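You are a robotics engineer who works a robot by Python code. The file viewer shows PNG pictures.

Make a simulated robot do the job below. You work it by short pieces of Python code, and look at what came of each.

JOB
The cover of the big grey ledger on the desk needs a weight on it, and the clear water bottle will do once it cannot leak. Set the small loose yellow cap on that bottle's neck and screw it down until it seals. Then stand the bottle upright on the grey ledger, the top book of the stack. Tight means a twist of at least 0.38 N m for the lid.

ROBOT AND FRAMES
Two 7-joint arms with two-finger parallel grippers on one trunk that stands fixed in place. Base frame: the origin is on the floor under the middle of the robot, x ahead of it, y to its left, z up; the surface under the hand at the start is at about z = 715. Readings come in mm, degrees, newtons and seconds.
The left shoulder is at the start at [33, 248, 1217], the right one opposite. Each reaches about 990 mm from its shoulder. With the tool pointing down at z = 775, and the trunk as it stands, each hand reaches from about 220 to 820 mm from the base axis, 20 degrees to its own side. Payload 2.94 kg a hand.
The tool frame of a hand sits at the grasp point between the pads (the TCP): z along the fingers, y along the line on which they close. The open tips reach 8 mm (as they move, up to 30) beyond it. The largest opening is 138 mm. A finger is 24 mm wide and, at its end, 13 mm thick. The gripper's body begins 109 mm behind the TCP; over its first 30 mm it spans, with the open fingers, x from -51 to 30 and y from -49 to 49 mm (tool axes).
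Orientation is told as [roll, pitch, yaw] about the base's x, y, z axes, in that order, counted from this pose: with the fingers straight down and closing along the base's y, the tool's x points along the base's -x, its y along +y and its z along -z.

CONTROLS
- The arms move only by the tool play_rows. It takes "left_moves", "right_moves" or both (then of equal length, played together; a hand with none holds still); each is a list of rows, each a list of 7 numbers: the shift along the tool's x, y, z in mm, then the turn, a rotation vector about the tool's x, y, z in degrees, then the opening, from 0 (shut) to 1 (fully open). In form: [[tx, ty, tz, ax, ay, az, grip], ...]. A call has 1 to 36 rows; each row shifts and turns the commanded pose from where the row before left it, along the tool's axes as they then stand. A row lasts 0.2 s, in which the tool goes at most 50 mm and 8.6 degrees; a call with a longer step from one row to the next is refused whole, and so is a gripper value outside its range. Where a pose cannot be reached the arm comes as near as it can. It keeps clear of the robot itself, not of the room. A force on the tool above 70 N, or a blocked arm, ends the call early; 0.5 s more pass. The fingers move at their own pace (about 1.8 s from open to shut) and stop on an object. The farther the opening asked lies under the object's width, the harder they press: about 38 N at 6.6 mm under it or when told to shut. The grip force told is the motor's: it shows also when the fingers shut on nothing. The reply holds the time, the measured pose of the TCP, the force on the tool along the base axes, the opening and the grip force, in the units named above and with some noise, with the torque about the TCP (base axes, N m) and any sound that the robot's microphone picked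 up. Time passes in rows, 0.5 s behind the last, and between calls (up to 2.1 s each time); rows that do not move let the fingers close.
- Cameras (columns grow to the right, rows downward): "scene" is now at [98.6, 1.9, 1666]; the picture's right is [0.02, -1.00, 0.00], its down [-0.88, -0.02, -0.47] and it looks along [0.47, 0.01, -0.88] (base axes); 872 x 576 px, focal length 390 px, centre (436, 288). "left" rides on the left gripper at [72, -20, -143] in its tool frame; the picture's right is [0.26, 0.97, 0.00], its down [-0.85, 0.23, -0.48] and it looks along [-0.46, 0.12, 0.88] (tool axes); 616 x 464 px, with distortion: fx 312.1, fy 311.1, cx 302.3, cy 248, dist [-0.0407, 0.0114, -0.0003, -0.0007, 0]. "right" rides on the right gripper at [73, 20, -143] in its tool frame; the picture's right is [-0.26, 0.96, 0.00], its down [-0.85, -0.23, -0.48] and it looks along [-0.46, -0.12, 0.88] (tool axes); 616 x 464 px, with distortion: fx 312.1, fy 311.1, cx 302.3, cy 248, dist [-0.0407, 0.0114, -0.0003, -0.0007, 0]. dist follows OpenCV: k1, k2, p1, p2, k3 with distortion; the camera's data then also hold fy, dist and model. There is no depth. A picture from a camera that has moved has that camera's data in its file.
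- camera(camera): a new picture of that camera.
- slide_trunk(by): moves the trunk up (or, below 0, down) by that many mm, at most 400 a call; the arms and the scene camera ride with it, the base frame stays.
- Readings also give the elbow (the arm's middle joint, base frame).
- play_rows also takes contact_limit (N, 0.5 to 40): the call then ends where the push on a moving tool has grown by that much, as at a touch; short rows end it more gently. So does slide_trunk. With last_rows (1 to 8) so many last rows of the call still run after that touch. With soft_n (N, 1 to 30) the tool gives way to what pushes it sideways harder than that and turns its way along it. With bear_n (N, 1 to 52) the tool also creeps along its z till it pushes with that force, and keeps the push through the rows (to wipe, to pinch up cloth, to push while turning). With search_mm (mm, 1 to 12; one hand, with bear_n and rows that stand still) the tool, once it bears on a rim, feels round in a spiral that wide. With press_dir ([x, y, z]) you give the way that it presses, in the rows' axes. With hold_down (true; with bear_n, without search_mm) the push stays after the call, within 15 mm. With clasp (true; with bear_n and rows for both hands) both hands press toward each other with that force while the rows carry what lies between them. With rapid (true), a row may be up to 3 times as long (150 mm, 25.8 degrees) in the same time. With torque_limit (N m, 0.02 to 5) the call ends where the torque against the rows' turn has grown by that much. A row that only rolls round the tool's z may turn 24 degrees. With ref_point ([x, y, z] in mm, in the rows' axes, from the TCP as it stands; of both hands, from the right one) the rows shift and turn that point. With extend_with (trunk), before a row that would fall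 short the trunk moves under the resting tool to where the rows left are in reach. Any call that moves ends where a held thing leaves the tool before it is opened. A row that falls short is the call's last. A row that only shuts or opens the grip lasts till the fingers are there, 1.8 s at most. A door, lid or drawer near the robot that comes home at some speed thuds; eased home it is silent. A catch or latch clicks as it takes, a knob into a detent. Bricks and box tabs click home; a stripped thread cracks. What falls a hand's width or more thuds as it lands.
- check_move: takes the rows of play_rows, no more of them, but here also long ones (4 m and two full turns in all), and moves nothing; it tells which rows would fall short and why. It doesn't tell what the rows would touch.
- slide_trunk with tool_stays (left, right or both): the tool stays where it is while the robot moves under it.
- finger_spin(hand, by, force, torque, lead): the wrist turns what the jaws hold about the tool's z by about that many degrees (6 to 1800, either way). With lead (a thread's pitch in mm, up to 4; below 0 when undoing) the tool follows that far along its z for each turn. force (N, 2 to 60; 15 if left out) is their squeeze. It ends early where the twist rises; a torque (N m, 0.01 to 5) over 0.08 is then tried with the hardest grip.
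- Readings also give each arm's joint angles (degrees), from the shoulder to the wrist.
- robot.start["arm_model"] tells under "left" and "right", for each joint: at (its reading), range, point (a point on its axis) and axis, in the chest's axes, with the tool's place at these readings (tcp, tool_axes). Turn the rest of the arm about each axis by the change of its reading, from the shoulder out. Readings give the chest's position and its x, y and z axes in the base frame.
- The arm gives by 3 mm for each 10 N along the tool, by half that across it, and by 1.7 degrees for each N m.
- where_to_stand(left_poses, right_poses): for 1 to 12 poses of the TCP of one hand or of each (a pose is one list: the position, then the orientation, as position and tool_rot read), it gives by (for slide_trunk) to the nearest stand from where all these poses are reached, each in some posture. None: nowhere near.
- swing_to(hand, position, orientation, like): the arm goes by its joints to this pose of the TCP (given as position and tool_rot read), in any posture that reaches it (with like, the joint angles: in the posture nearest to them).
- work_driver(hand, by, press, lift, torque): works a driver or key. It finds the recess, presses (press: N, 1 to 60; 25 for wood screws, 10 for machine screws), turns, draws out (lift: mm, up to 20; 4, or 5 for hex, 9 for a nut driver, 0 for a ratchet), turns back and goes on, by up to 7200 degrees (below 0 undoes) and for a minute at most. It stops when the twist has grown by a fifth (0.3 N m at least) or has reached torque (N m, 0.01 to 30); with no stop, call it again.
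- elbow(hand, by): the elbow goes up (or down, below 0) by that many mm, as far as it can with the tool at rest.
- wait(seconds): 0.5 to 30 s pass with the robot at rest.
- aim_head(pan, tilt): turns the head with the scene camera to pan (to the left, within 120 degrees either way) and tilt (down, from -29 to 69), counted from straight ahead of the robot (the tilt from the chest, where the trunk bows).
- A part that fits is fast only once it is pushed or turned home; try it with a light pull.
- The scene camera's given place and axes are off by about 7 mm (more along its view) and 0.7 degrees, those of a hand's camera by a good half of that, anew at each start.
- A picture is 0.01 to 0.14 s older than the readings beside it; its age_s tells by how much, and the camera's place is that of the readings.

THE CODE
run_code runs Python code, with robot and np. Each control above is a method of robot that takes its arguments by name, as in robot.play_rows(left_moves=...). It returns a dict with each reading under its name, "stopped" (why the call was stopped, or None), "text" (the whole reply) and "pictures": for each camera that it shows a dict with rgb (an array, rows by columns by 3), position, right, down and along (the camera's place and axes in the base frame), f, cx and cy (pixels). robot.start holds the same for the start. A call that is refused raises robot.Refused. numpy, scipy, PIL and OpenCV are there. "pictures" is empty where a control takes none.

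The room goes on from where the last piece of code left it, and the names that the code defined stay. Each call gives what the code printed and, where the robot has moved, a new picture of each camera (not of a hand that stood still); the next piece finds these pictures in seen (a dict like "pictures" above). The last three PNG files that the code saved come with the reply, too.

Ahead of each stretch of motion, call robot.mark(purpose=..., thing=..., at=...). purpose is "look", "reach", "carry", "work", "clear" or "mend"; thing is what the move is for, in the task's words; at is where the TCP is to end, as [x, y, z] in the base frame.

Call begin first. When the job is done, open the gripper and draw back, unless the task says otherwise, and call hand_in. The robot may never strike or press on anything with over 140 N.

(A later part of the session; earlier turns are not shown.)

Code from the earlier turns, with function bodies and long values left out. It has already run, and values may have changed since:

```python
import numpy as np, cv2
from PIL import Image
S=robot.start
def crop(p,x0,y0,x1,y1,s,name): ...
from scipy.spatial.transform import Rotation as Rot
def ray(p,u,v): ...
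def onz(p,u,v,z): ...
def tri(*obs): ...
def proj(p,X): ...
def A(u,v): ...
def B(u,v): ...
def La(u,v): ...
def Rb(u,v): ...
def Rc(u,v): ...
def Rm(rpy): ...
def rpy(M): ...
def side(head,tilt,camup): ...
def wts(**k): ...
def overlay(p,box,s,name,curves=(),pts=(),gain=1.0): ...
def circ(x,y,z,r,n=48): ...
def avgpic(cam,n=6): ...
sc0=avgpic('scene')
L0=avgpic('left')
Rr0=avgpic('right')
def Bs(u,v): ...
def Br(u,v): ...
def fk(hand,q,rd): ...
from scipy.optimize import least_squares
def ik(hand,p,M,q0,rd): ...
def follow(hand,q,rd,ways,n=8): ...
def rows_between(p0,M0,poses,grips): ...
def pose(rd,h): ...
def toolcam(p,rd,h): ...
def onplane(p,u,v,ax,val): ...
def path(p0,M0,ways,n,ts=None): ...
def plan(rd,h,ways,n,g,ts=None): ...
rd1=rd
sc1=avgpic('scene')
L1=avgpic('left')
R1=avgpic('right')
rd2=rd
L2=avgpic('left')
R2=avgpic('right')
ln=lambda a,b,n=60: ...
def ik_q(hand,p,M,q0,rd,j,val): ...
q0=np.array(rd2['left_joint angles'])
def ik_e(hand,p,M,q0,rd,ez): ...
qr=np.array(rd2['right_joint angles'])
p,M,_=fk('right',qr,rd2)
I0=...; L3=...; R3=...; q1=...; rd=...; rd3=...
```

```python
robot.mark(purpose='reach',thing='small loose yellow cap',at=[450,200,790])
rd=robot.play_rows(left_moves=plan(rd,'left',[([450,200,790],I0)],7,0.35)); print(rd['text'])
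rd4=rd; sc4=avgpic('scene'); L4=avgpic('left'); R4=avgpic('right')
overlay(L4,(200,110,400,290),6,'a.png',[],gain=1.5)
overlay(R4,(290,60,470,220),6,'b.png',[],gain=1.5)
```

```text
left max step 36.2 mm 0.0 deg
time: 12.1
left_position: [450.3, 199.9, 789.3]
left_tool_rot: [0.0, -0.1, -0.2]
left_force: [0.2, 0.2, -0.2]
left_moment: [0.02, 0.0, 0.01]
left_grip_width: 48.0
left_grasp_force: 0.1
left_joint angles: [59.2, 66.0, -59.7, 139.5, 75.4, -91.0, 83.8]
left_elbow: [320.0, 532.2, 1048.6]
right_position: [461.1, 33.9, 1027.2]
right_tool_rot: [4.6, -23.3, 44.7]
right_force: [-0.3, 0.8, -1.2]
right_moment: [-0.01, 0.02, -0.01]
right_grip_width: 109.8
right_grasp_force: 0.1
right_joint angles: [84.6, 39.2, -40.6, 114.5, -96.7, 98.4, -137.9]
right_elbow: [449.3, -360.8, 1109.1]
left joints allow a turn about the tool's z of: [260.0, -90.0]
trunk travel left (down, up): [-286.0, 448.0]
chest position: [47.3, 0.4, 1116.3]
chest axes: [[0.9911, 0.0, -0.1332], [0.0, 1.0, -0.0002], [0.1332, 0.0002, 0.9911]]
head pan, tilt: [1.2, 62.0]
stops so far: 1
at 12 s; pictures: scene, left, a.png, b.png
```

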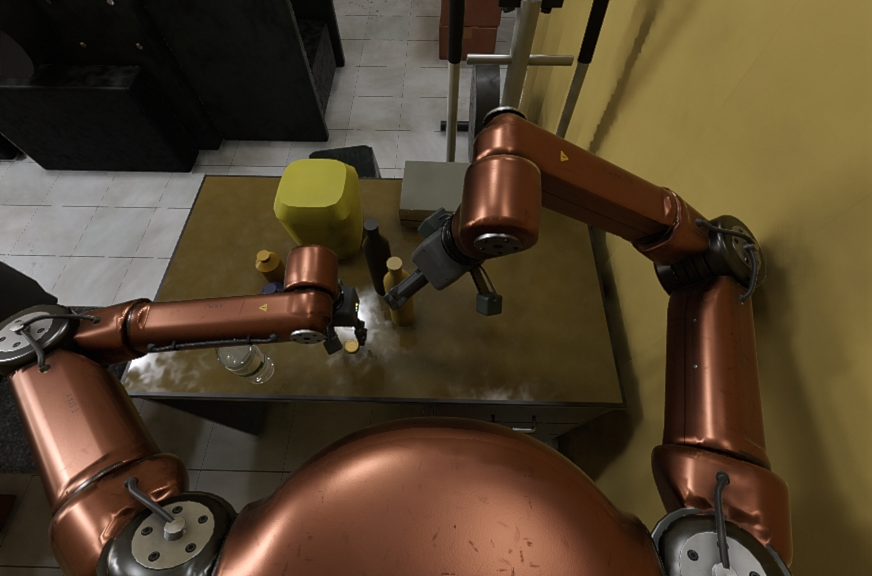

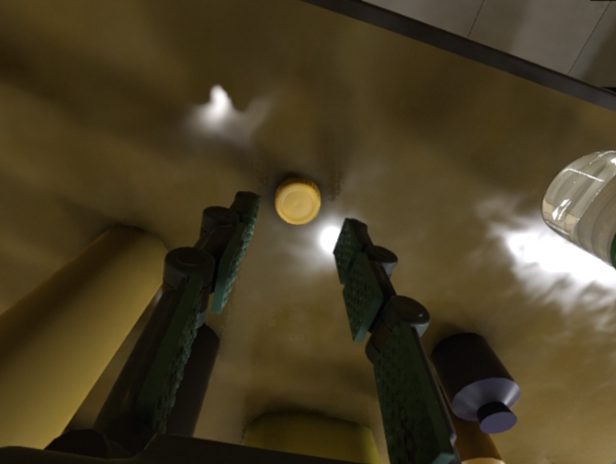

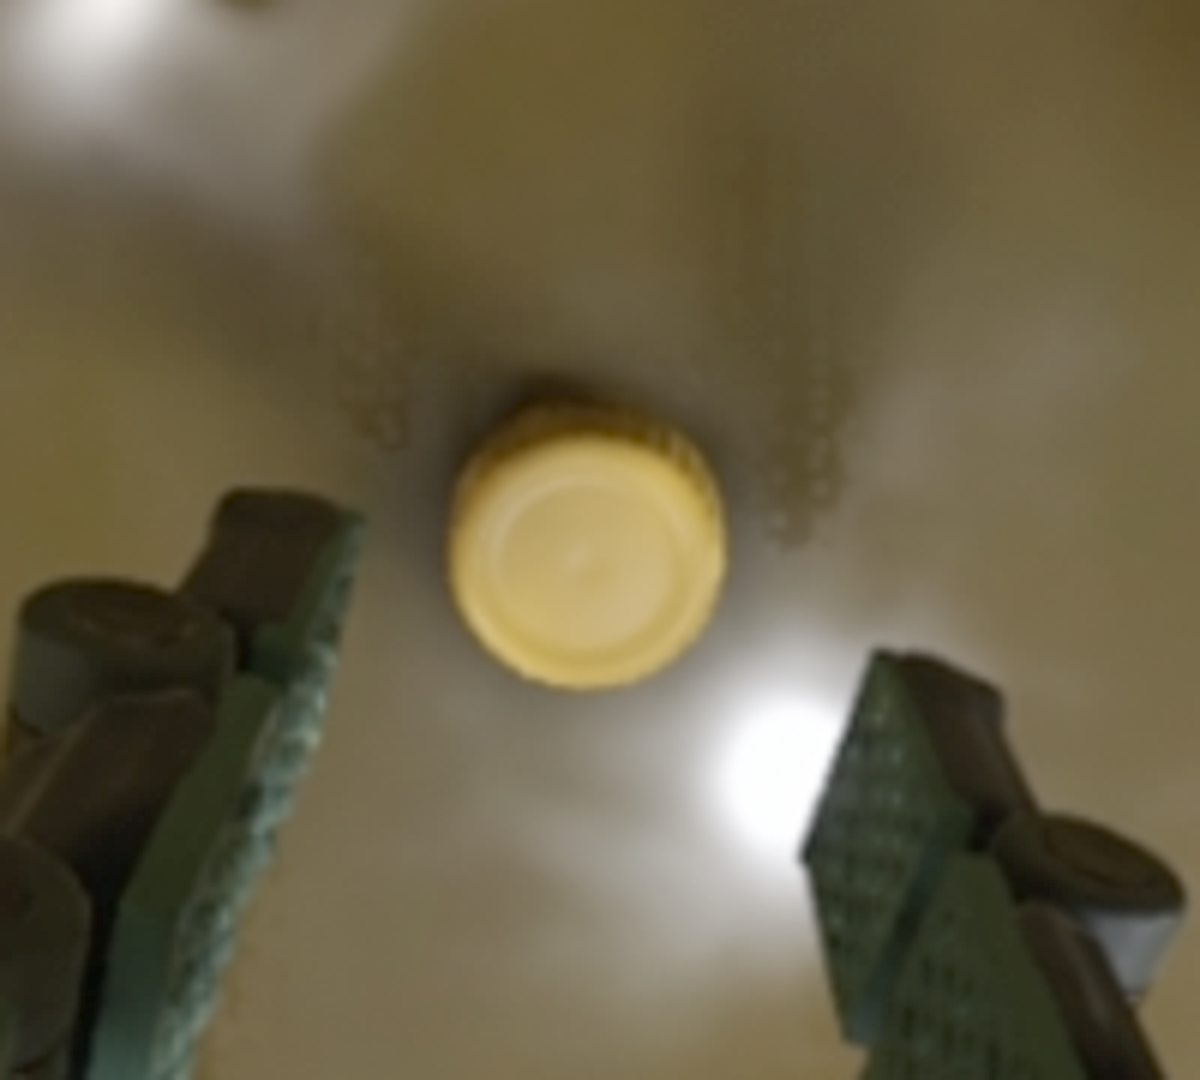

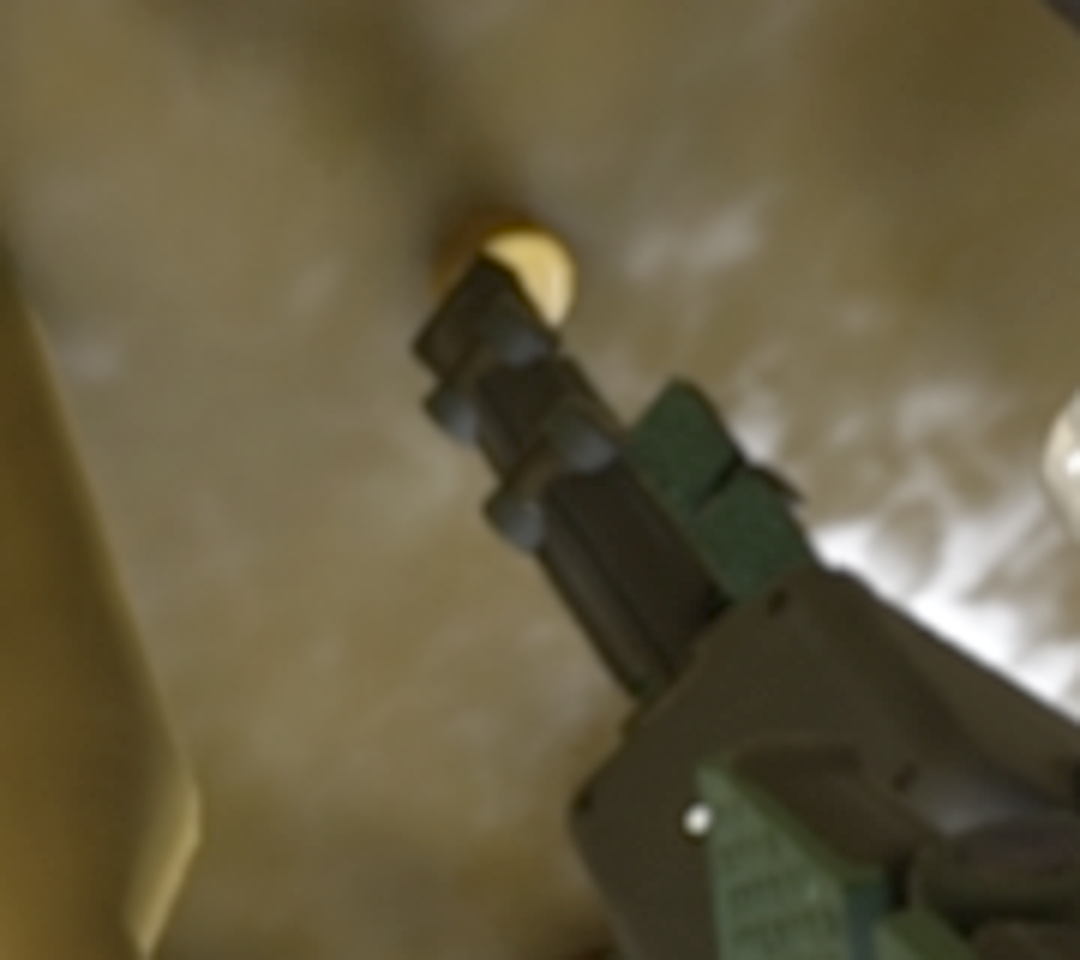

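```python
from scipy import ndimage as ni
def disc(p,X,r):
    # fit the edge of a bright horizontal disc; return pixel of its centre
    im=np.asarray(p['rgb'],float).sum(2); X=np.array(X,float)
    def score(x):
        a=proj(p,circ(x[0],x[1],X[2],x[2]-dl)); b=proj(p,circ(x[0],x[1],X[2],x[2]+dl))
        d=ni.map_coordinates(im,a.T[::-1],order=1,mode='nearest')-ni.map_coordinates(im,b.T[::-1],order=1,mode='nearest')
        return -np.mean(np.sign(d)*np.sqrt(np.abs(d)))
    dl=np.linalg.norm(X-p['position'])/p['f']*0.8
    best=min(((X[0]+dx,X[1]+dy,r) for dx in np.arange(-12,13,1.5) for dy in np.arange(-12,13,1.5)),key=score)
    from scipy.optimize import minimize
    x=minimize(score,best,method='Nelder-Mead',options=dict(initial_simplex=np.array(best)+np.r_[np.zeros((1,3)),np.eye(3)])).x
    return proj(p,[x[0],x[1],X[2]])[0],x
PICS=dict(sc0=sc0,sc1=sc1,L0=L0,L1=L1,L2=L2,L3=L3,L4=L4,R0=Rr0,R1=R1,R2=R2)
PT=dict(cap=([449,199,729],14.5),blue=([556,384,795],14),orange=([625,403,825],14),yb=([537,93,940],15),bk=([606,140,969],14))
vis=dict(sc0='cap blue orange yb bk',sc1='cap blue orange yb',L0='cap blue orange',L1='cap blue orange',L2='cap yb',L3='cap yb',L4='cap blue',R0='cap blue orange yb bk',R1='cap blue yb bk',R2='cap orange yb bk')
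OBS=[];tiles=[]
for k,v in vis.items():
    for n in v.split():
        uv,x=disc(PICS[k],*PT[n]); OBS.append((k,n,uv)); print(k,n,uv,x)
        w=30 if k in('L4',) or n=='yb' else 20
        b=(int(uv[0])-w,int(uv[1])-w,int(uv[0])+w,int(uv[1])+w)
        overlay(PICS[k],b,90//w,'t.png',[circ(x[0],x[1],PT[n][0][2],x[2],24)]); tiles.append(np.array(Image.open('t.png').resize((180,180))))
while len(tiles)%7: tiles.append(tiles[0]*0)
Image.fromarray(np.vstack([np.hstack(tiles[i:i+7]) for i in range(0,len(tiles),7)])).save('t.png')
```

```text
sc0 cap [362.  339.5] [444.6 196.8  11.9]
sc0 blue [289.3 288. ] [554.4 382.1  13.9]
sc0 orange [283.  258.4] [623.6 402.   13.9]
sc0 yb [400. 266.] [537.3  88.8  14.8]
sc0 bk [379.3 232.5] [604.5 136.1  13.5]
sc1 cap [351.4 345. ] [447.7 198.2  14.6]
sc1 blue [269.5 288.1] [554.3 382.3  14.1]
sc1 orange [262.9 254.6] [623.5 401.3  13.9]
sc1 yb [393.8 262.4] [537.8  88.8  14.7]
L0 cap [133.3  36.3] [449.6 193.5  15.3]
L0 blue [234.8 146.2] [558.5 383.6  13.8]
L0 orange [236.  196.6] [628.2 402.9  13.9]
L1 cap [95.7 27.5] [448.8 193.8  15.2]
L1 blue [220.6 161.7] [558.2 385.3  13.8]
L1 orange [222.5 222.2] [627.3 405.   13.9]
L2 cap [260.4 122.8] [450.8 195.2  15.3]
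L2 yb [ 60.6 239.4] [530.4  94.5  15.2]
L3 cap [290.6 144.9] [451.2 196.7  15.2]
L3 yb [116.3 273.3] [526.1 100.3  15.5]
L4 cap [297.4 204.2] [450.5 196.7  15.2]
L4 blue [499.4 423.5] [556.5 382.5  15.1]
R0 cap [388.6  71. ] [453.2 206.7  15. ]
R0 blue [535.3 114.8] [559.3 388.5  13.6]
R0 orange [559.2 162.1] [627.5 407.8  13.8]
R0 yb [346.7 178.7] [536.7  96.9  14.6]
R0 bk [406.4 237.7] [608.7 144.8  13.8]
R1 cap [407.8  69.1] [454.2 206.2  14.9]
R1 blue [589.  123.4] [559.1 386.   13.6]
R1 yb [363.2 215.8] [539.2  97.1  14.8]
R1 bk [440.8 292.7] [608.9 143.7  14.4]
R2 cap [374.  109.5] [448.5 209.9  14.8]
R2 orange [405.4 263.9] [619.8 406.3  13.5]
R2 yb [305.2 237.2] [529.4 100.7  14.9]
R2 bk [310.8 307.4] [597.6 145.6  13.4]
at 12 s; pictures: t.png
```

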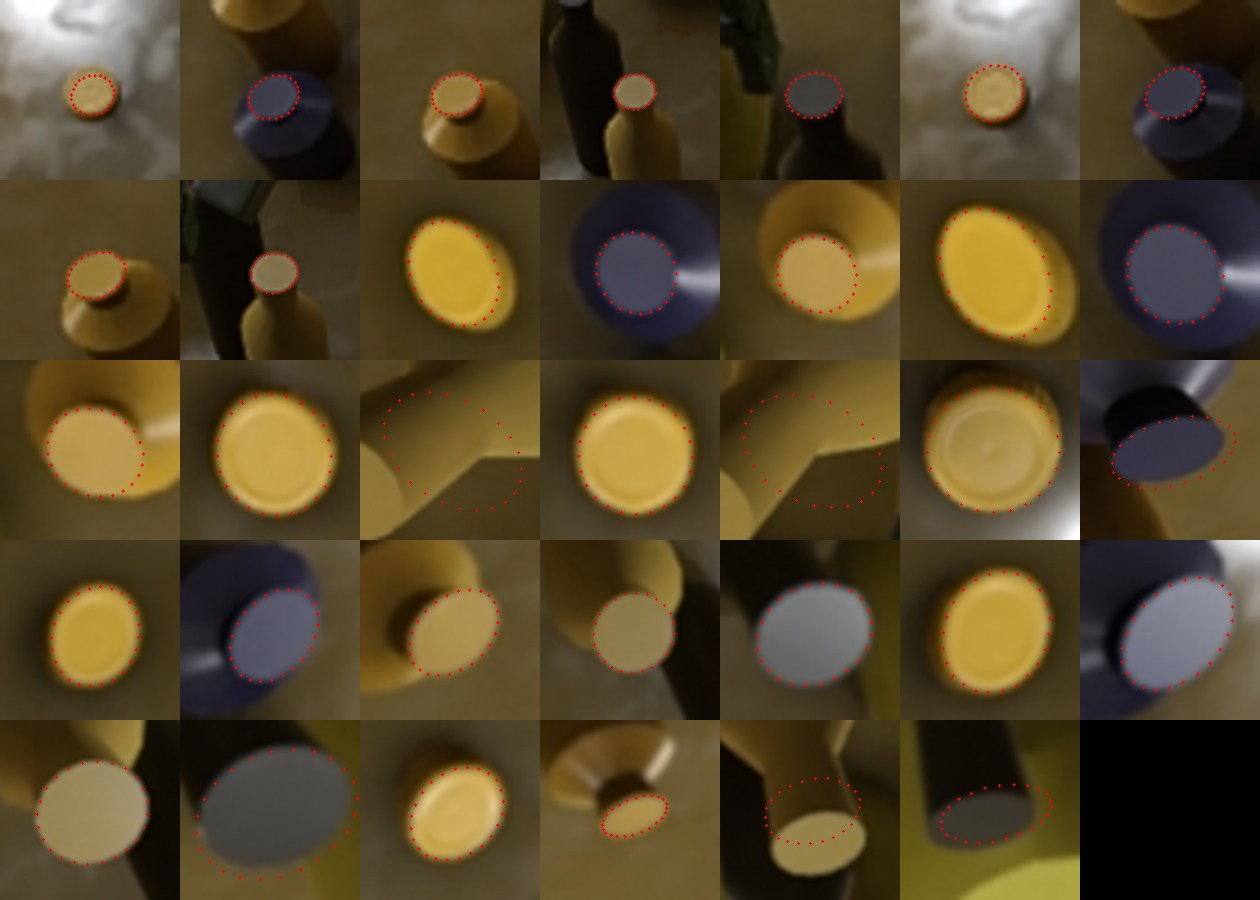

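```python
X,_=tri((L2,22,249),(L3,74,290),(R2,307,248),(R1,363.2,215.8)); print(X); PT['yb']=(X,14)
D={(k,n):uv for k,n,uv in OBS}
for k in ('L2','L3','R2'): D[k,'yb']=disc(PICS[k],*PT['yb'])[0]; print(k,D[k,'yb'])
D['L4','blue']=np.array([469+87/3-.5,393+90/3-.5]); D['R1','bk']=np.array([420+95/4.5-.5,272+86/4.5-.5]); D['R2','bk']=np.array([290+82/4.5-.5,287+101/4.5-.5])
D['L4','cap']=np.array([200+584/6-.5,110+563/6-.5])
def corr(p,c):
    Cm=np.stack([p['right'],p['down'],p['along']],1); q=dict(p)
    q['position']=p['position']+Cm@c[:3]; N=Cm@Rot.from_rotvec(c[3:6],degrees=True).as_matrix()
    q['right'],q['down'],q['along']=N.T; return q
Lt=toolcam(L4,rd4,'left'); print(Lt['position'],toolcam(L3,rd3,'left')['position'],toolcam(L1,rd1,'left')['position'],toolcam(L0,S,'left')['position'])
Rt=toolcam(R1,rd1,'right')
# finger tip corners (sx, y, pixel)
FL=[(1,-69,(20+716/5-.5,170+86/5-.5),0),(-1,-69,(20+701/5-.5,170+305/5-.5),0),(1,69,(400+157/5-.5,240+76/5-.5),0),(-1,69,(400+62/5-.5,240+247/5-.5),0),
    (1,-24,(200+363/6-.5,110+514/6-.5),1),(1,24,(200+874/6-.5,110+651/6-.5),1),(-1,24,(200+801/6-.5,110+857/6-.5),1)]
names=list(PT)
def unpack(x): return dict(s=x[:6],L=x[6:12],R=x[12:18]),dict(zip(names,x[21:].reshape(-1,3)))
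def res(x):
    C,Xs=unpack(x); r=[]
    for (k,n),uv in D.items():
        p=PICS[k]; sg=np.hypot(0.4,0.5*p['f']/np.linalg.norm(Xs[n]-p['position']))
        r+=list((proj(corr(p,C[k[0]]),Xs[n])[0]-uv)/sg)
    for sx,y,uv,i in FL: r+=list((proj(corr(Lt,C['L']),[sx*x[18],y,x[19+i]])[0]-uv)/0.6)
    r+=list(x[:6]/[4,4,7,.45,.45,.45])+list(x[6:12]/[2.3,2.3,4,.25,.25,.25])+list(x[12:18]/[2.3,2.3,4,.25,.25,.25])
    return np.array(r)
x0=np.r_[np.zeros(18),11.5,5,5,np.concatenate([PT[n][0] for n in names])]
sol=least_squares(res,x0,loss='soft_l1'); CC,XS=unpack(sol.x); sd=np.sqrt(np.diag(np.linalg.inv(sol.jac.T@sol.jac)))
np.set_printoptions(precision=2)
print(CC,XS,sol.x[18:21],sd,np.sqrt(np.mean(sol.fun**2)),sep='\n'); print(sol.fun.round(1))
np.set_printoptions(precision=1)
c=XS['cap']
overlay(corr(L4,CC['L']),(260,165,340,240),12,'a.png',[circ(c[0],c[1],c[2]-1,15),circ(c[0],c[1],c[2]-13,15)],gain=1.5)
overlay(corr(L1,CC['L']),(70,0,130,60),12,'b.png',[circ(c[0],c[1],c[2]-1,15),circ(c[0],c[1],c[2]-13,15)],gain=1.5)
```

```text
[522.8  91.5 967.4]
L2 [ 20.6 250.1]
L3 [ 73.6 291.1]
R2 [307.5 248.1]
[  74.2  -20.  -143.8] [  72.8  -19.  -142.7] [  71.5  -21.  -141.6] [  71.1  -21.6 -141.3]
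{'s': array([-1.15, -2.76,  0.31,  0.26, -0.07, -0.32]), 'L': array([ 1.41,  3.18,  1.95,  0.18,  0.18, -0.11]), 'R': array([ -6.  ,   3.83, -10.01,  -0.08,  -0.42,   0.01])}
{'cap': array([451.47, 199.08, 733.85]), 'blue': array([560.97, 387.13, 791.88]), 'orange': array([630.24, 406.87, 823.07]), 'yb': array([530.65,  88.87, 962.53]), 'bk': array([609.74, 138.58, 972.36])}
[11.66 -1.93 19.12]
[2.8  3.24 4.45 0.22 0.19 0.18 0.55 1.14 2.07 0.14 0.16 0.09 1.41 1.68 2.52 0.16 0.18 0.13 0.18 2.39 2.5  0.7  0.6  2.12 0.73 0.82 2.43 0.91 1.06
 2.72 0.82 0.71 2.08 1.31 0.98 2.38]
0.816217245161343
[-0.6 -1.7 -0.1  0.7  0.3  0.4  0.1  0.1  0.6 -0.3  0.1  0.4  0.3  0.1 -0.3 -0.1 -0.5 -0.3  0.3 -0.1  0.9  0.5  1.   0.1 -0.9  0.3 -1.1 -0.2 -1.8
 -0.   1.  -0.6  0.2 -1.  -0.4 -1.1 -0.5 -0.5  0.6  1.7  0.4 -0.   0.5  0.8 -0.   0.7  0.7  0.   1.   0.6  0.4 -0.3 -0.3 -0.6 -0.1 -0.1  0.2 -0.2
  0.  -0.1 -1.6 -0.7 -0.6 -0.5 -0.8  1.  -0.2  0.1 -0.2  0.9  0.2  0.1 -0.2 -1.1  0.2  0.2  2.4  1.9 -0.3 -0.6 -1.1  0.2 -0.3 -0.7  0.   0.6 -0.2
 -0.7  0.6  1.4  0.5  0.7  0.7 -0.4 -2.6  1.7 -2.5 -0.3 -1.7  0. ]
at 12 s; pictures: a.png, b.png
```

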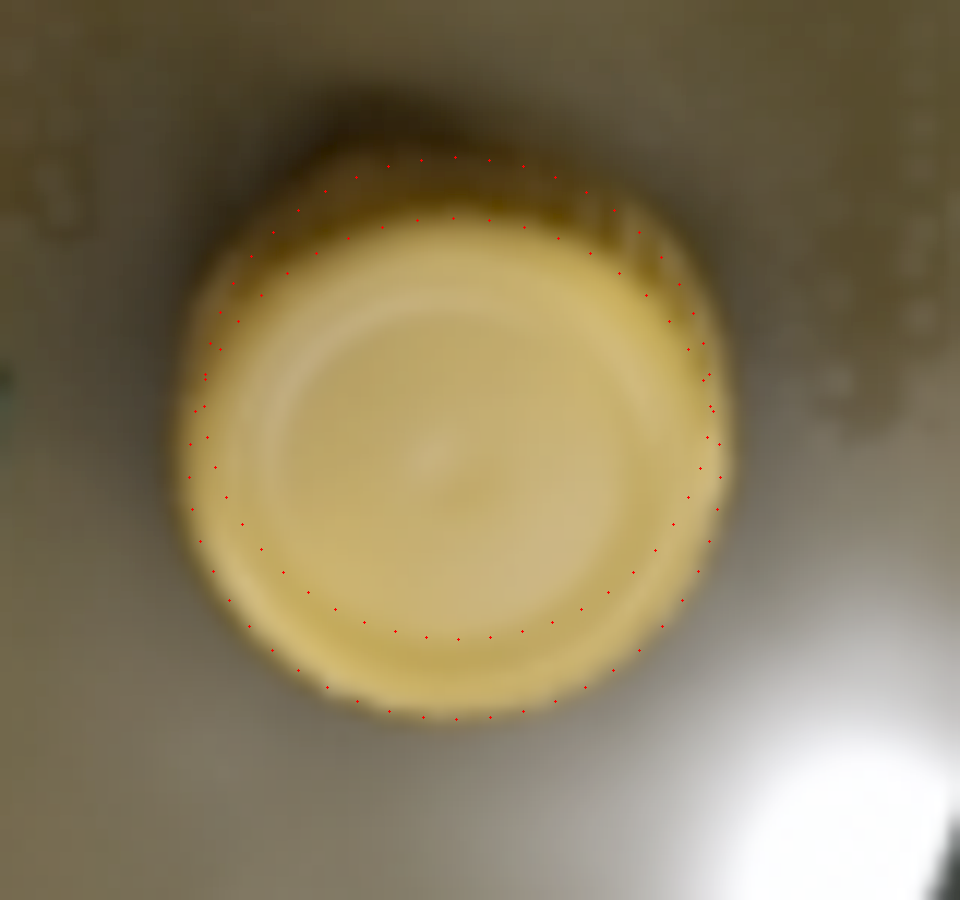

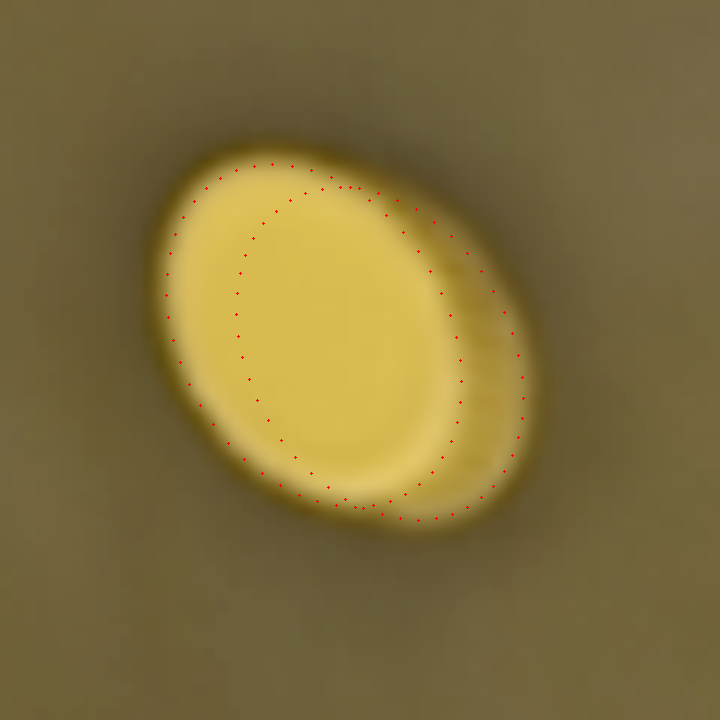

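```python
np.set_printoptions(precision=2)
for r_,p in ((S,L0),(rd1,L1),(rd2,L2),(rd3,L3),(rd4,L4)):
    t=toolcam(p,r_,'left'); a=fk('left',r_['left_joint angles'],r_)
    print(t['position'],np.degrees(t['along']), (r_['pictures']['left']['position']-p['position']) if 'left' in r_['pictures'] else None, a[0]-r_['left_position'],rpy(a[1]),r_['left_tool_rot'])
for r_,p in ((S,Rr0),(rd1,R1),(rd2,R2),(rd3,R3),(rd4,R4)):
    t=toolcam(p,r_,'right'); print(t['position'],np.degrees(t['along']))
for i in range(3):
    r_=robot.camera(camera='left'); print(r_.keys(), r_['pictures']['left']['position'])
np.set_printoptions(precision=1)
```

```text
[  71.06  -21.62 -141.3 ] [-26.3    7.17  50.39] [0. 0. 0.] [ 1.34 -0.01  1.76] [ 0.01 -0.02 -0.08] [0.0, 0.0, -0.1]
[  71.51  -21.02 -141.58] [-26.23   7.14  50.43] None [ 1.22 -0.13 -0.36] [0.02 0.07 0.03] [0.0, 0.1, -0.1]
[  70.35  -21.01 -142.51] [-26.29   7.06  50.42] None [ 1.88 -0.98  1.01] [0.53 0.09 0.11] [0.6, 0.1, 0.0]
[  72.82  -19.   -142.71] [-26.47   7.03  50.32] None [-1.39  0.35  1.75] [0.04 0.   0.23] [0.1, 0.1, 0.2]
[  74.18  -19.96 -143.83] [-26.36   7.17  50.36] None [-1.48  0.69  2.07] [ 0.11 -0.14 -0.28] [0.0, -0.1, -0.2]
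[  72.91   22.08 -143.43] [-26.24  -7.35  50.4 ]
[  72.96   21.53 -143.73] [-26.32  -7.32  50.36]
[  71.42   22.76 -143.61] [-26.37  -7.31  50.34]
[  71.68   18.69 -142.41] [-26.22  -7.2   50.44]
[  71.75   18.76 -142.44] [-26.22  -7.19  50.43]
dict_keys(['stopped', 'text', 'taken', 'pictures']) [375.8 180.2 933. ]
dict_keys(['stopped', 'text', 'taken', 'pictures']) [375.8 180.2 933. ]
dict_keys(['stopped', 'text', 'taken', 'pictures']) [375.8 180.2 933. ]
at 12 s; pictures: none, as the robot has not moved
```

```python
def mount(lst,h,pos):
    ts=[toolcam(p,r_,h) for r_,p in lst]; m=dict(ts[0]); m['position']=np.array(pos,float)
    N=Rot.from_matrix([np.stack([t['right'],t['down'],t['along']],1) for t in ts]).mean().as_matrix(); m['right'],m['down'],m['along']=N.T; return m
MT=dict(left=mount(((S,L0),(rd1,L1),(rd2,L2),(rd3,L3),(rd4,L4)),'left',[72,-20,-143]),right=mount(((S,Rr0),(rd1,R1),(rd2,R2),(rd3,R3)),'right',[73,20,-143]))
def tied(p,r_,h):
    P,M=pose(r_,h); q=dict(p); m=MT[h]; q['position']=P+M@m['position']
    for k in ('right','down','along'): q[k]=M@m[k]
    return q
RAW=dict(PICS); RAW['R3']=R3
for n in ('cap','orange','yb'):
    D['R3',n]=disc(R3,*PT[n])[0]; print(n,D['R3',n]-D['R2',n],proj(R3,XS[n])-proj(R2,XS[n]),proj(tied(R3,rd3,'right'),XS[n])-proj(tied(R2,rd2,'right'),XS[n]))
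RD={'0':S,'1':rd1,'2':rd2,'3':rd3,'4':rd4}
PICS={k:(p if k[0]=='s' else tied(p,RD[k[1]],'left' if k[0]=='L' else 'right')) for k,p in RAW.items()}
Lt=MT['left']
sol=least_squares(res,x0,loss='soft_l1'); CC,XS=unpack(sol.x); sd=np.sqrt(np.diag(np.linalg.inv(sol.jac.T@sol.jac)))
np.set_printoptions(precision=2)
print(CC,XS,sol.x[18:21],sd,np.sqrt(np.mean(sol.fun**2)),sep='\n'); print(sol.fun.round(1))
np.set_printoptions(precision=1)
```

```text
cap [ 0.4 -0.1] [[ 1.8 -0.1]] [[-0.7 -0.8]]
orange [0.5 0. ] [[1.7 0.1]] [[-0.3 -0.8]]
yb [ 0.9 -0.1] [[ 3.2 -0.5]] [[-1.  -1.4]]
{'s': array([ 0.63, -1.2 ,  0.  ,  0.22, -0.13, -0.16]), 'L': array([ 2.54, -0.13,  2.48, -0.12,  0.05, -0.16]), 'R': array([-6.17,  2.52, -7.59, -0.01, -0.25,  0.18])}
{'cap': array([450.87, 199.17, 731.31]), 'blue': array([561.04, 387.63, 789.16]), 'orange': array([630.98, 407.58, 819.76]), 'yb': array([530.22,  87.73, 959.42]), 'bk': array([611.62, 138.33, 966.65])}
[11.66  0.52 21.44]
[2.65 2.86 4.12 0.2  0.18 0.18 0.51 0.94 1.76 0.12 0.15 0.08 1.3  1.45 2.26 0.14 0.17 0.14 0.17 2.03 2.14 0.54 0.64 1.74 0.68 0.77 2.09 0.88 0.94
 2.39 0.72 0.65 1.74 1.27 0.91 2.22]
0.7687446247826974
[-0.7 -2.1 -0.2  0.6  0.1  0.3  0.5  0.1  0.6 -0.3 -0.   0.1  0.2  0.1 -0.3 -0.  -0.2 -0.1  0.5  0.2  0.7  0.7  1.2  0.2 -0.8  0.1 -0.9 -0.5 -1.
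 -0.6 -1.   0.5 -0.5  0.5  0.3 -0.7  0.6 -1.2  1.4  0.2  0.2 -0.1  0.4 -0.  -0.1  0.7  0.2  0.4  0.4  0.1  0.3  0.1 -0.4 -0.8  0.1 -0.  -0.3 -0.1
 -0.2  0.1  0.1  0.3  0.7  0.9  1.2  1.4  0.4 -0.3 -2.1 -1.1 -1.1 -0.9 -1.4 -0.4 -0.3  0.2  0.1 -0.7 -0.1 -0.4  0.1  0.6  2.4  1.5 -0.  -0.5 -1.1
  0.1  0.2 -0.3  0.   0.5 -0.3 -0.4  1.1 -0.1  0.6 -0.5  0.2 -0.7 -2.7  1.1 -1.9 -0.  -1.   0.7]
at 12 s; pictures: none, as the robot has not moved
```

```python
robot.mark(purpose='reach',thing='small loose yellow cap',at=[451,199.2,742.8])
rd=robot.play_rows(left_moves=plan(rd,'left',[([451,199.2,742.8],I0)],5,0.30),contact_limit=5); print(rd['text'])
rd5=rd; L5=avgpic('left'); R5=avgpic('right'); RD['5']=rd
t=corr(dict(MT['left'],rgb=L5['rgb']),CC['L'])
overlay(t,(230,150,380,280),8,'a.png',[circ(0,0,12,15),circ(0,0,25,15.5)],[(0,0,11.5)],gain=1.5)
overlay(R5,(330,70,430,170),9,'b.png',[],gain=1.5)
```

```text
left max step 12.5 mm 0.1 deg
time: 14.9
left_position: [450.6, 199.9, 744.8]
left_tool_rot: [-0.1, -0.1, -0.2]
left_force: [0.0, -0.8, 1.2]
left_moment: [-0.05, 0.02, -0.02]
left_grip_width: 40.9
left_grasp_force: 0.0
left_joint angles: [55.2, 63.7, -63.3, 136.7, 68.3, -88.6, 82.4]
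left_elbow: [311.7, 527.3, 1023.4]
right_position: [460.9, 33.8, 1027.1]
right_tool_rot: [4.7, -23.3, 44.7]
right_force: [-0.1, -0.3, -0.8]
right_moment: [0.01, -0.01, 0.01]
right_grip_width: 109.8
right_grasp_force: 0.1
right_joint angles: [84.6, 39.2, -40.6, 114.5, -96.7, 98.4, -137.9]
right_elbow: [449.3, -360.8, 1109.1]
left joints allow a turn about the tool's z of: [260.0, -100.0]
trunk travel left (down, up): [-286.0, 448.0]
chest position: [47.2, 0.3, 1116.3]
chest axes: [[0.9911, 0.0, -0.133], [0.0, 1.0, -0.0001], [0.133, 0.0001, 0.9911]]
head pan, tilt: [1.2, 62.0]
stops so far: 1
stopped in row 5 (left hand): the force on the tool changed by as much as was asked; the commanded pose now lies on the row's line, as far along as the tool got
at 15 s; pictures: scene, left, a.png, b.png
```

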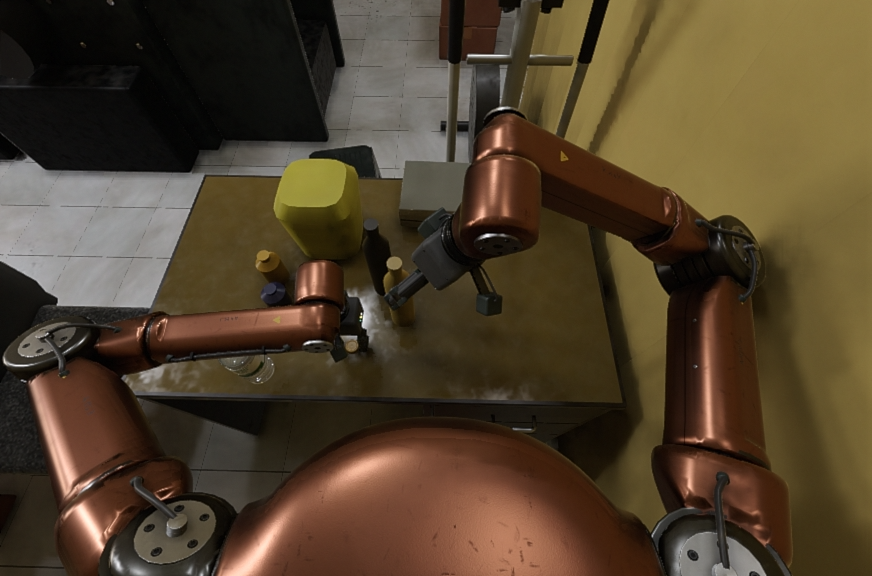

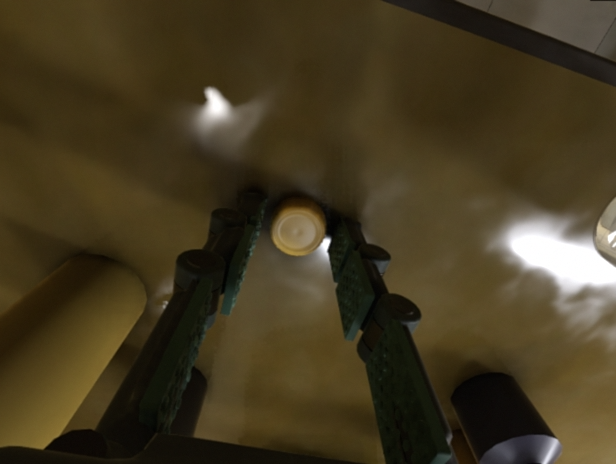

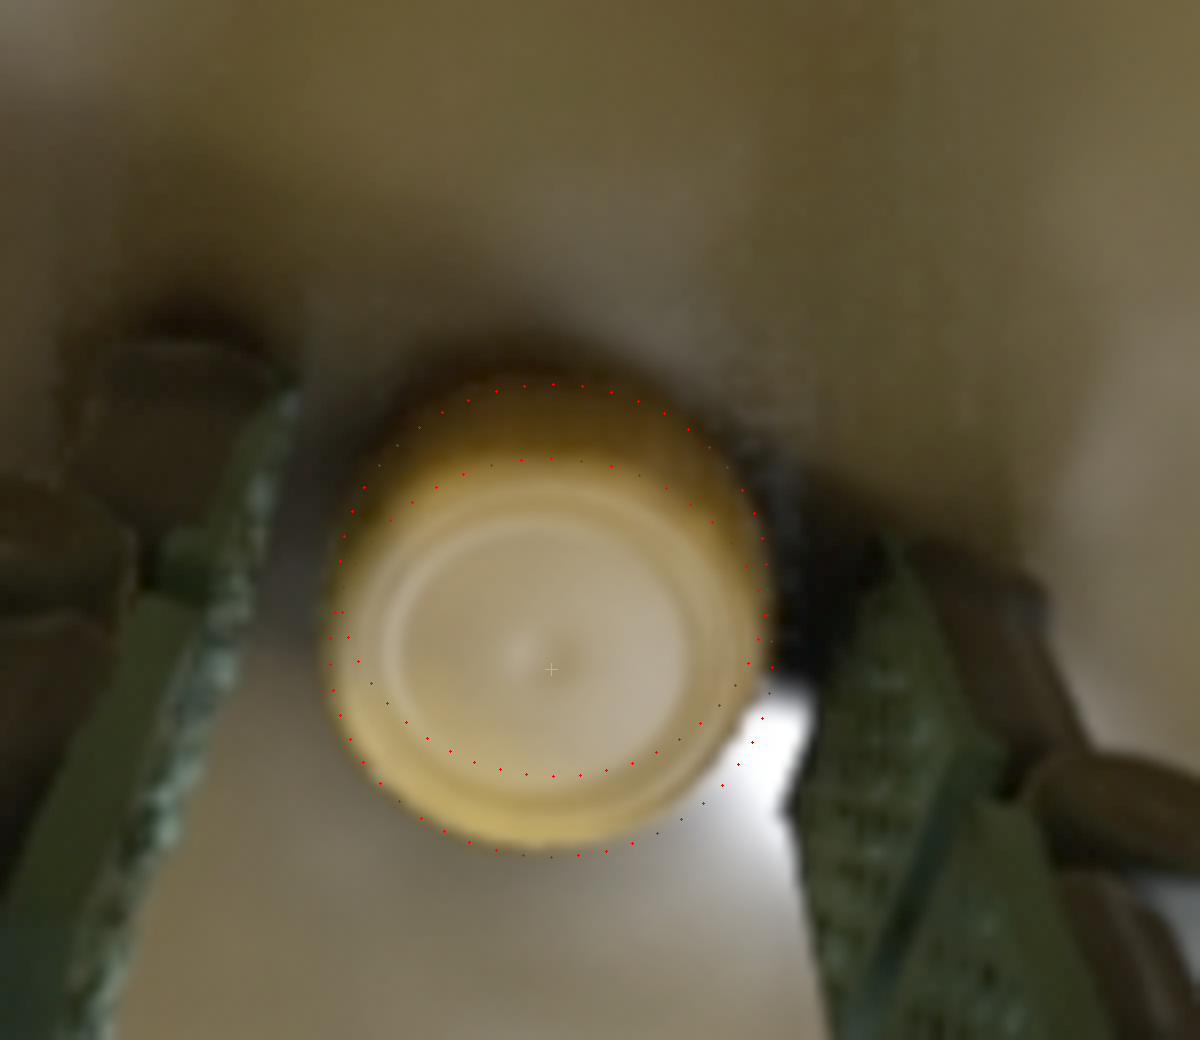

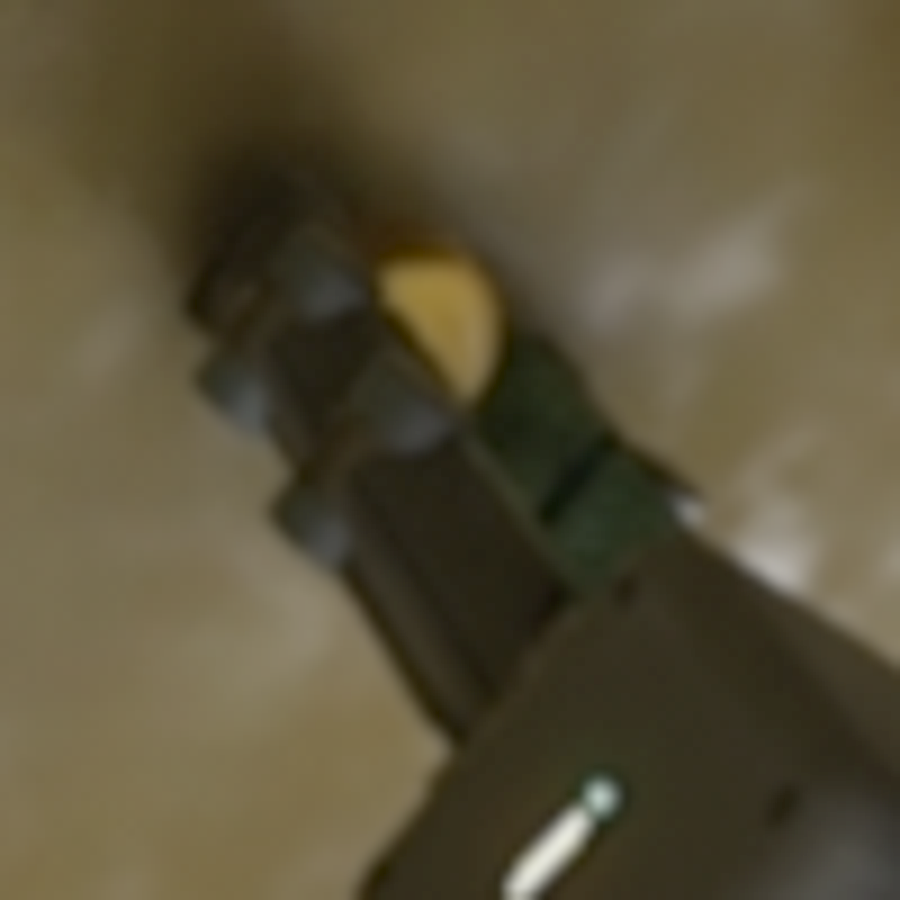

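```python
robot.mark(purpose='reach',thing='small loose yellow cap',at=[449.6,199.4,747.3])
rd=robot.play_rows(left_moves=[[1,-0.5,-2.5,0,0,0,0.27],[0,0,0,0,0,0,0.15]]); print(rd['text'])
rd6=rd; L6=avgpic('left'); RD['6']=rd
t=corr(dict(MT['left'],rgb=L6['rgb']),CC['L'])
overlay(t,(230,150,380,280),6,'a.png',[circ(0,0,12,15),circ(0,0,25,15.5)],[(0,0,11.5)],gain=1.5)
def cp(k): return corr(PICS[k],CC[k[0]])
print(tri((cp('L2'),539,152),(cp('L3'),590,194),(cp('R2'),564,213),(cp('sc0'),247.6,330.6),(cp('sc1'),216,338)))
overlay(cp('L2'),(395,75,585,190),6,'b.png',gain=1.4)
overlay(cp('R3'),(450,100,600,240),7,'c.png',gain=1.4)
```

```text
time: 15.7
left_position: [450.6, 198.9, 747.6]
left_tool_rot: [0.0, 0.0, -0.1]
left_force: [-0.5, 0.1, -0.5]
left_moment: [0.05, -0.01, -0.01]
left_grip_width: 31.3
left_grasp_force: 35.5
left_joint angles: [55.5, 63.7, -63.1, 137.0, 68.7, -88.9, 82.9]
left_elbow: [313.2, 529.7, 1024.2]
right_position: [461.1, 33.8, 1027.1]
right_tool_rot: [4.6, -23.3, 44.7]
right_force: [0.4, -0.5, 0.9]
right_moment: [-0.04, 0.01, -0.01]
right_grip_width: 109.8
right_grasp_force: 0.0
right_joint angles: [84.6, 39.2, -40.6, 114.5, -96.7, 98.4, -137.9]
right_elbow: [449.3, -360.8, 1109.1]
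left joints allow a turn about the tool's z of: [260.0, -100.0]
trunk travel left (down, up): [-286.0, 448.0]
chest position: [47.3, 0.4, 1116.3]
chest axes: [[0.9911, 0.0, -0.1331], [0.0, 1.0, -0.0001], [0.1331, 0.0001, 0.9911]]
head pan, tilt: [1.2, 62.0]
stops so far: 1
(array([392.6, 397.1, 918.1]), [2.017756404168971, 1.021579179982062, 1.616269461140549, 0.49241674635634297, 1.4702562412477334])
at 16 s; pictures: scene, left, a.png, b.png, c.png
```

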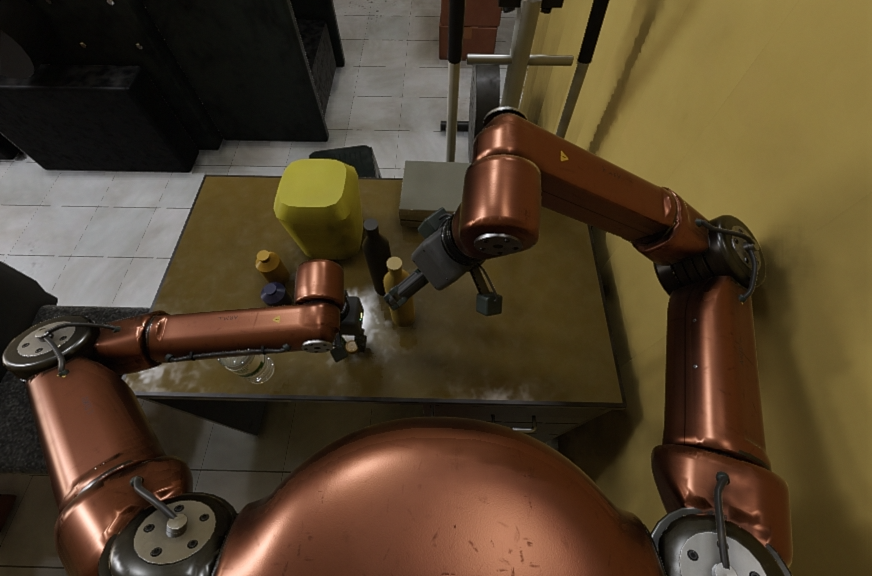

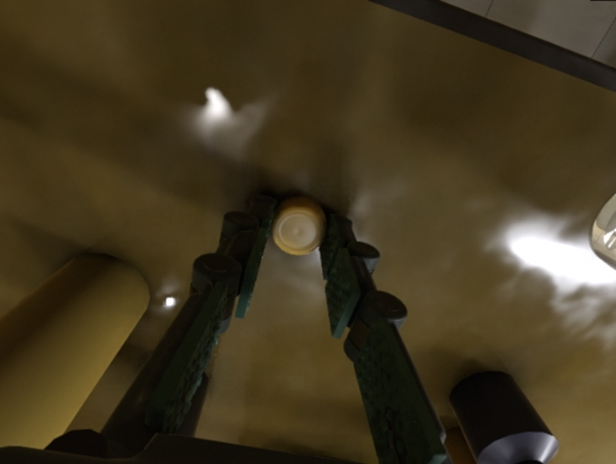

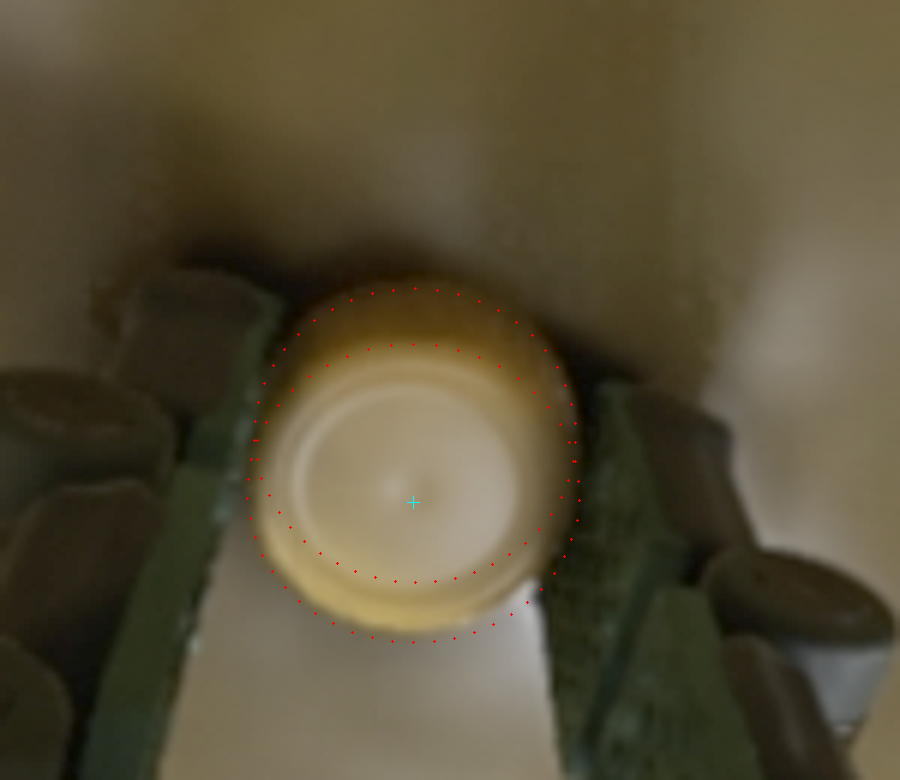

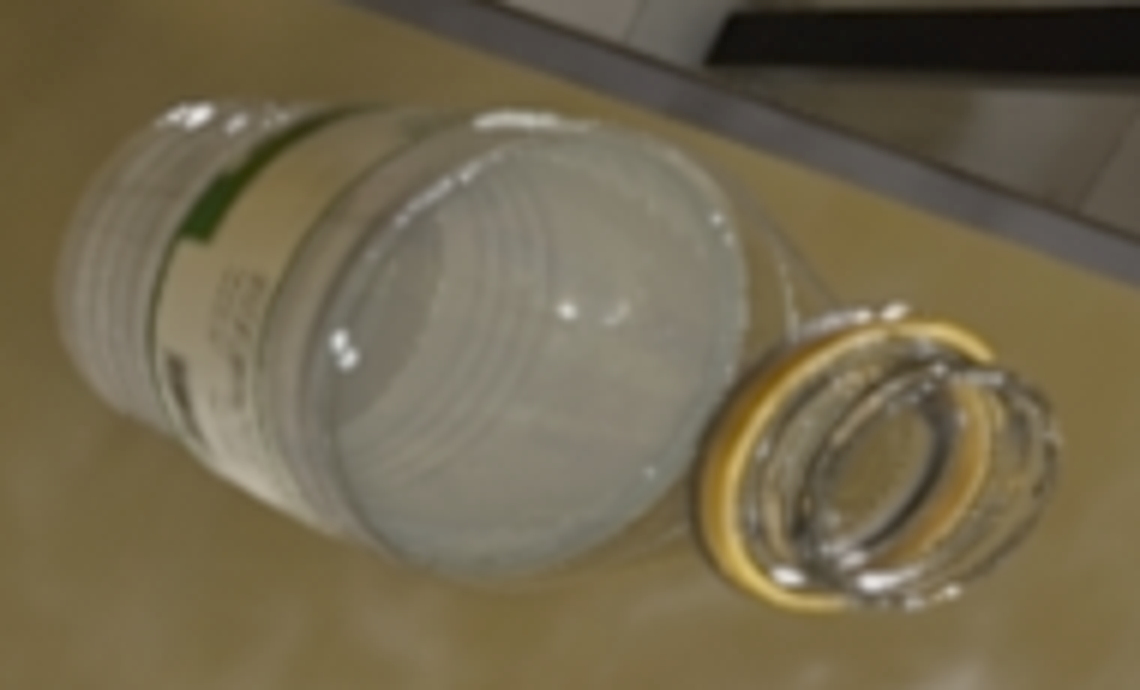

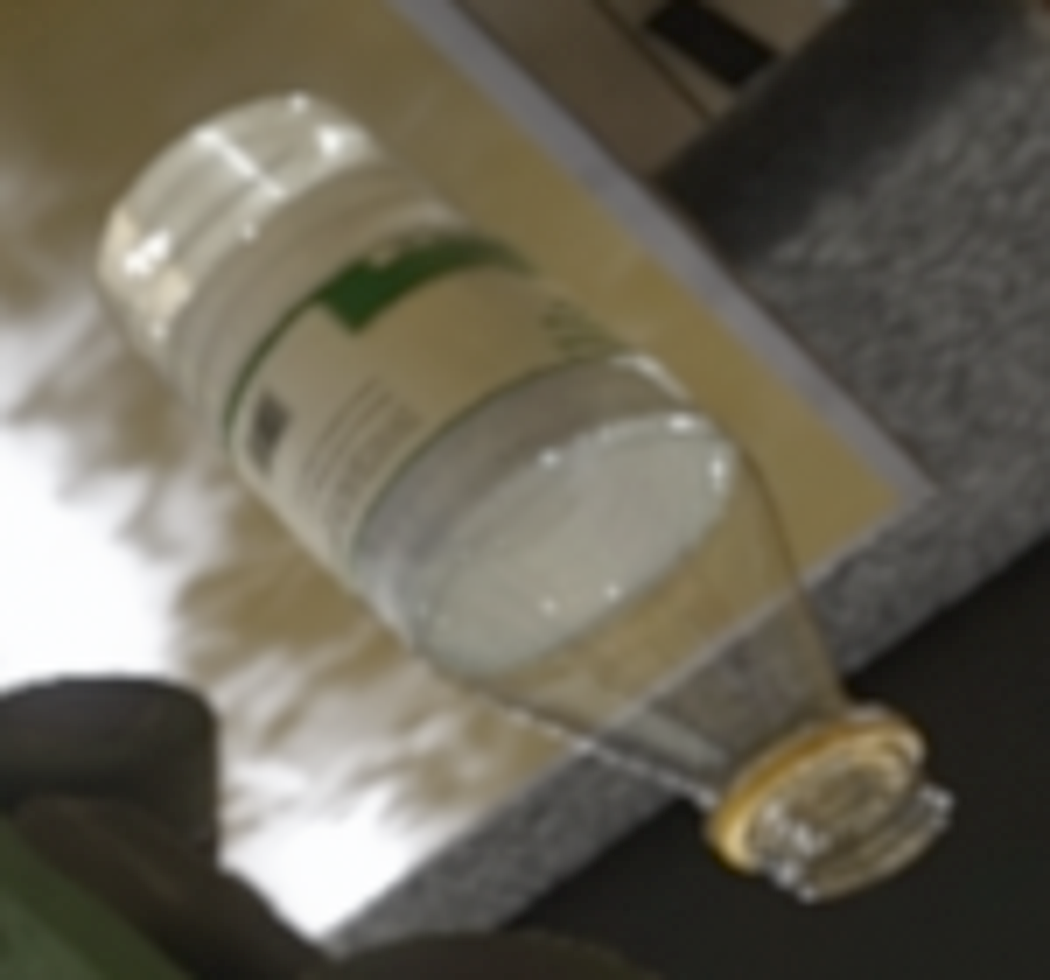

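```python
ring,e=tri((cp('L2'),537.8,152.3),(cp('R3'),566.6,213.1),(cp('sc0'),247.6,330.6),(cp('L0'),248,4.5)); print(ring,e)
top,e=tri((cp('L2'),549.7,155.2),(cp('R3'),573.5,219.5)); print(top,e)
for z in (925,928,931): print(onz(cp('L2'),549.7,155.2,z),onz(cp('R3'),573.5,219.5,z))
bx,by=ring[:2]
cs=[circ(bx,by,ring[2],16.5),circ(bx,by,ring[2]+11,13),circ(bx,by,725,32),circ(bx,by,780,32),circ(bx,by,825,32),circ(bx,by,850,32)]
overlay(cp('L2'),(395,75,585,190),6,'b.png',cs,gain=1.4)
overlay(cp('R3'),(450,100,600,240),7,'c.png',cs,gain=1.4)
overlay(cp('L3'),(426,105,616,230),6,'a.png',cs,gain=1.4)
```

```text
[392.1 396.3 920.8] [0.36983242377013537, 0.7993486675958856, 0.9968643855072511, 0.5772313491061959]
[391.7 394.1 934.2] [0.4043686575728341, 0.40436865757282525]
[391.2 401.9 925. ] [393.2 414.5 925. ]
[391.2 399.4 928. ] [392.9 407.8 928. ]
[391.3 396.9 931. ] [392.5 401.1 931. ]
at 16 s; pictures: b.png, c.png, a.png
```

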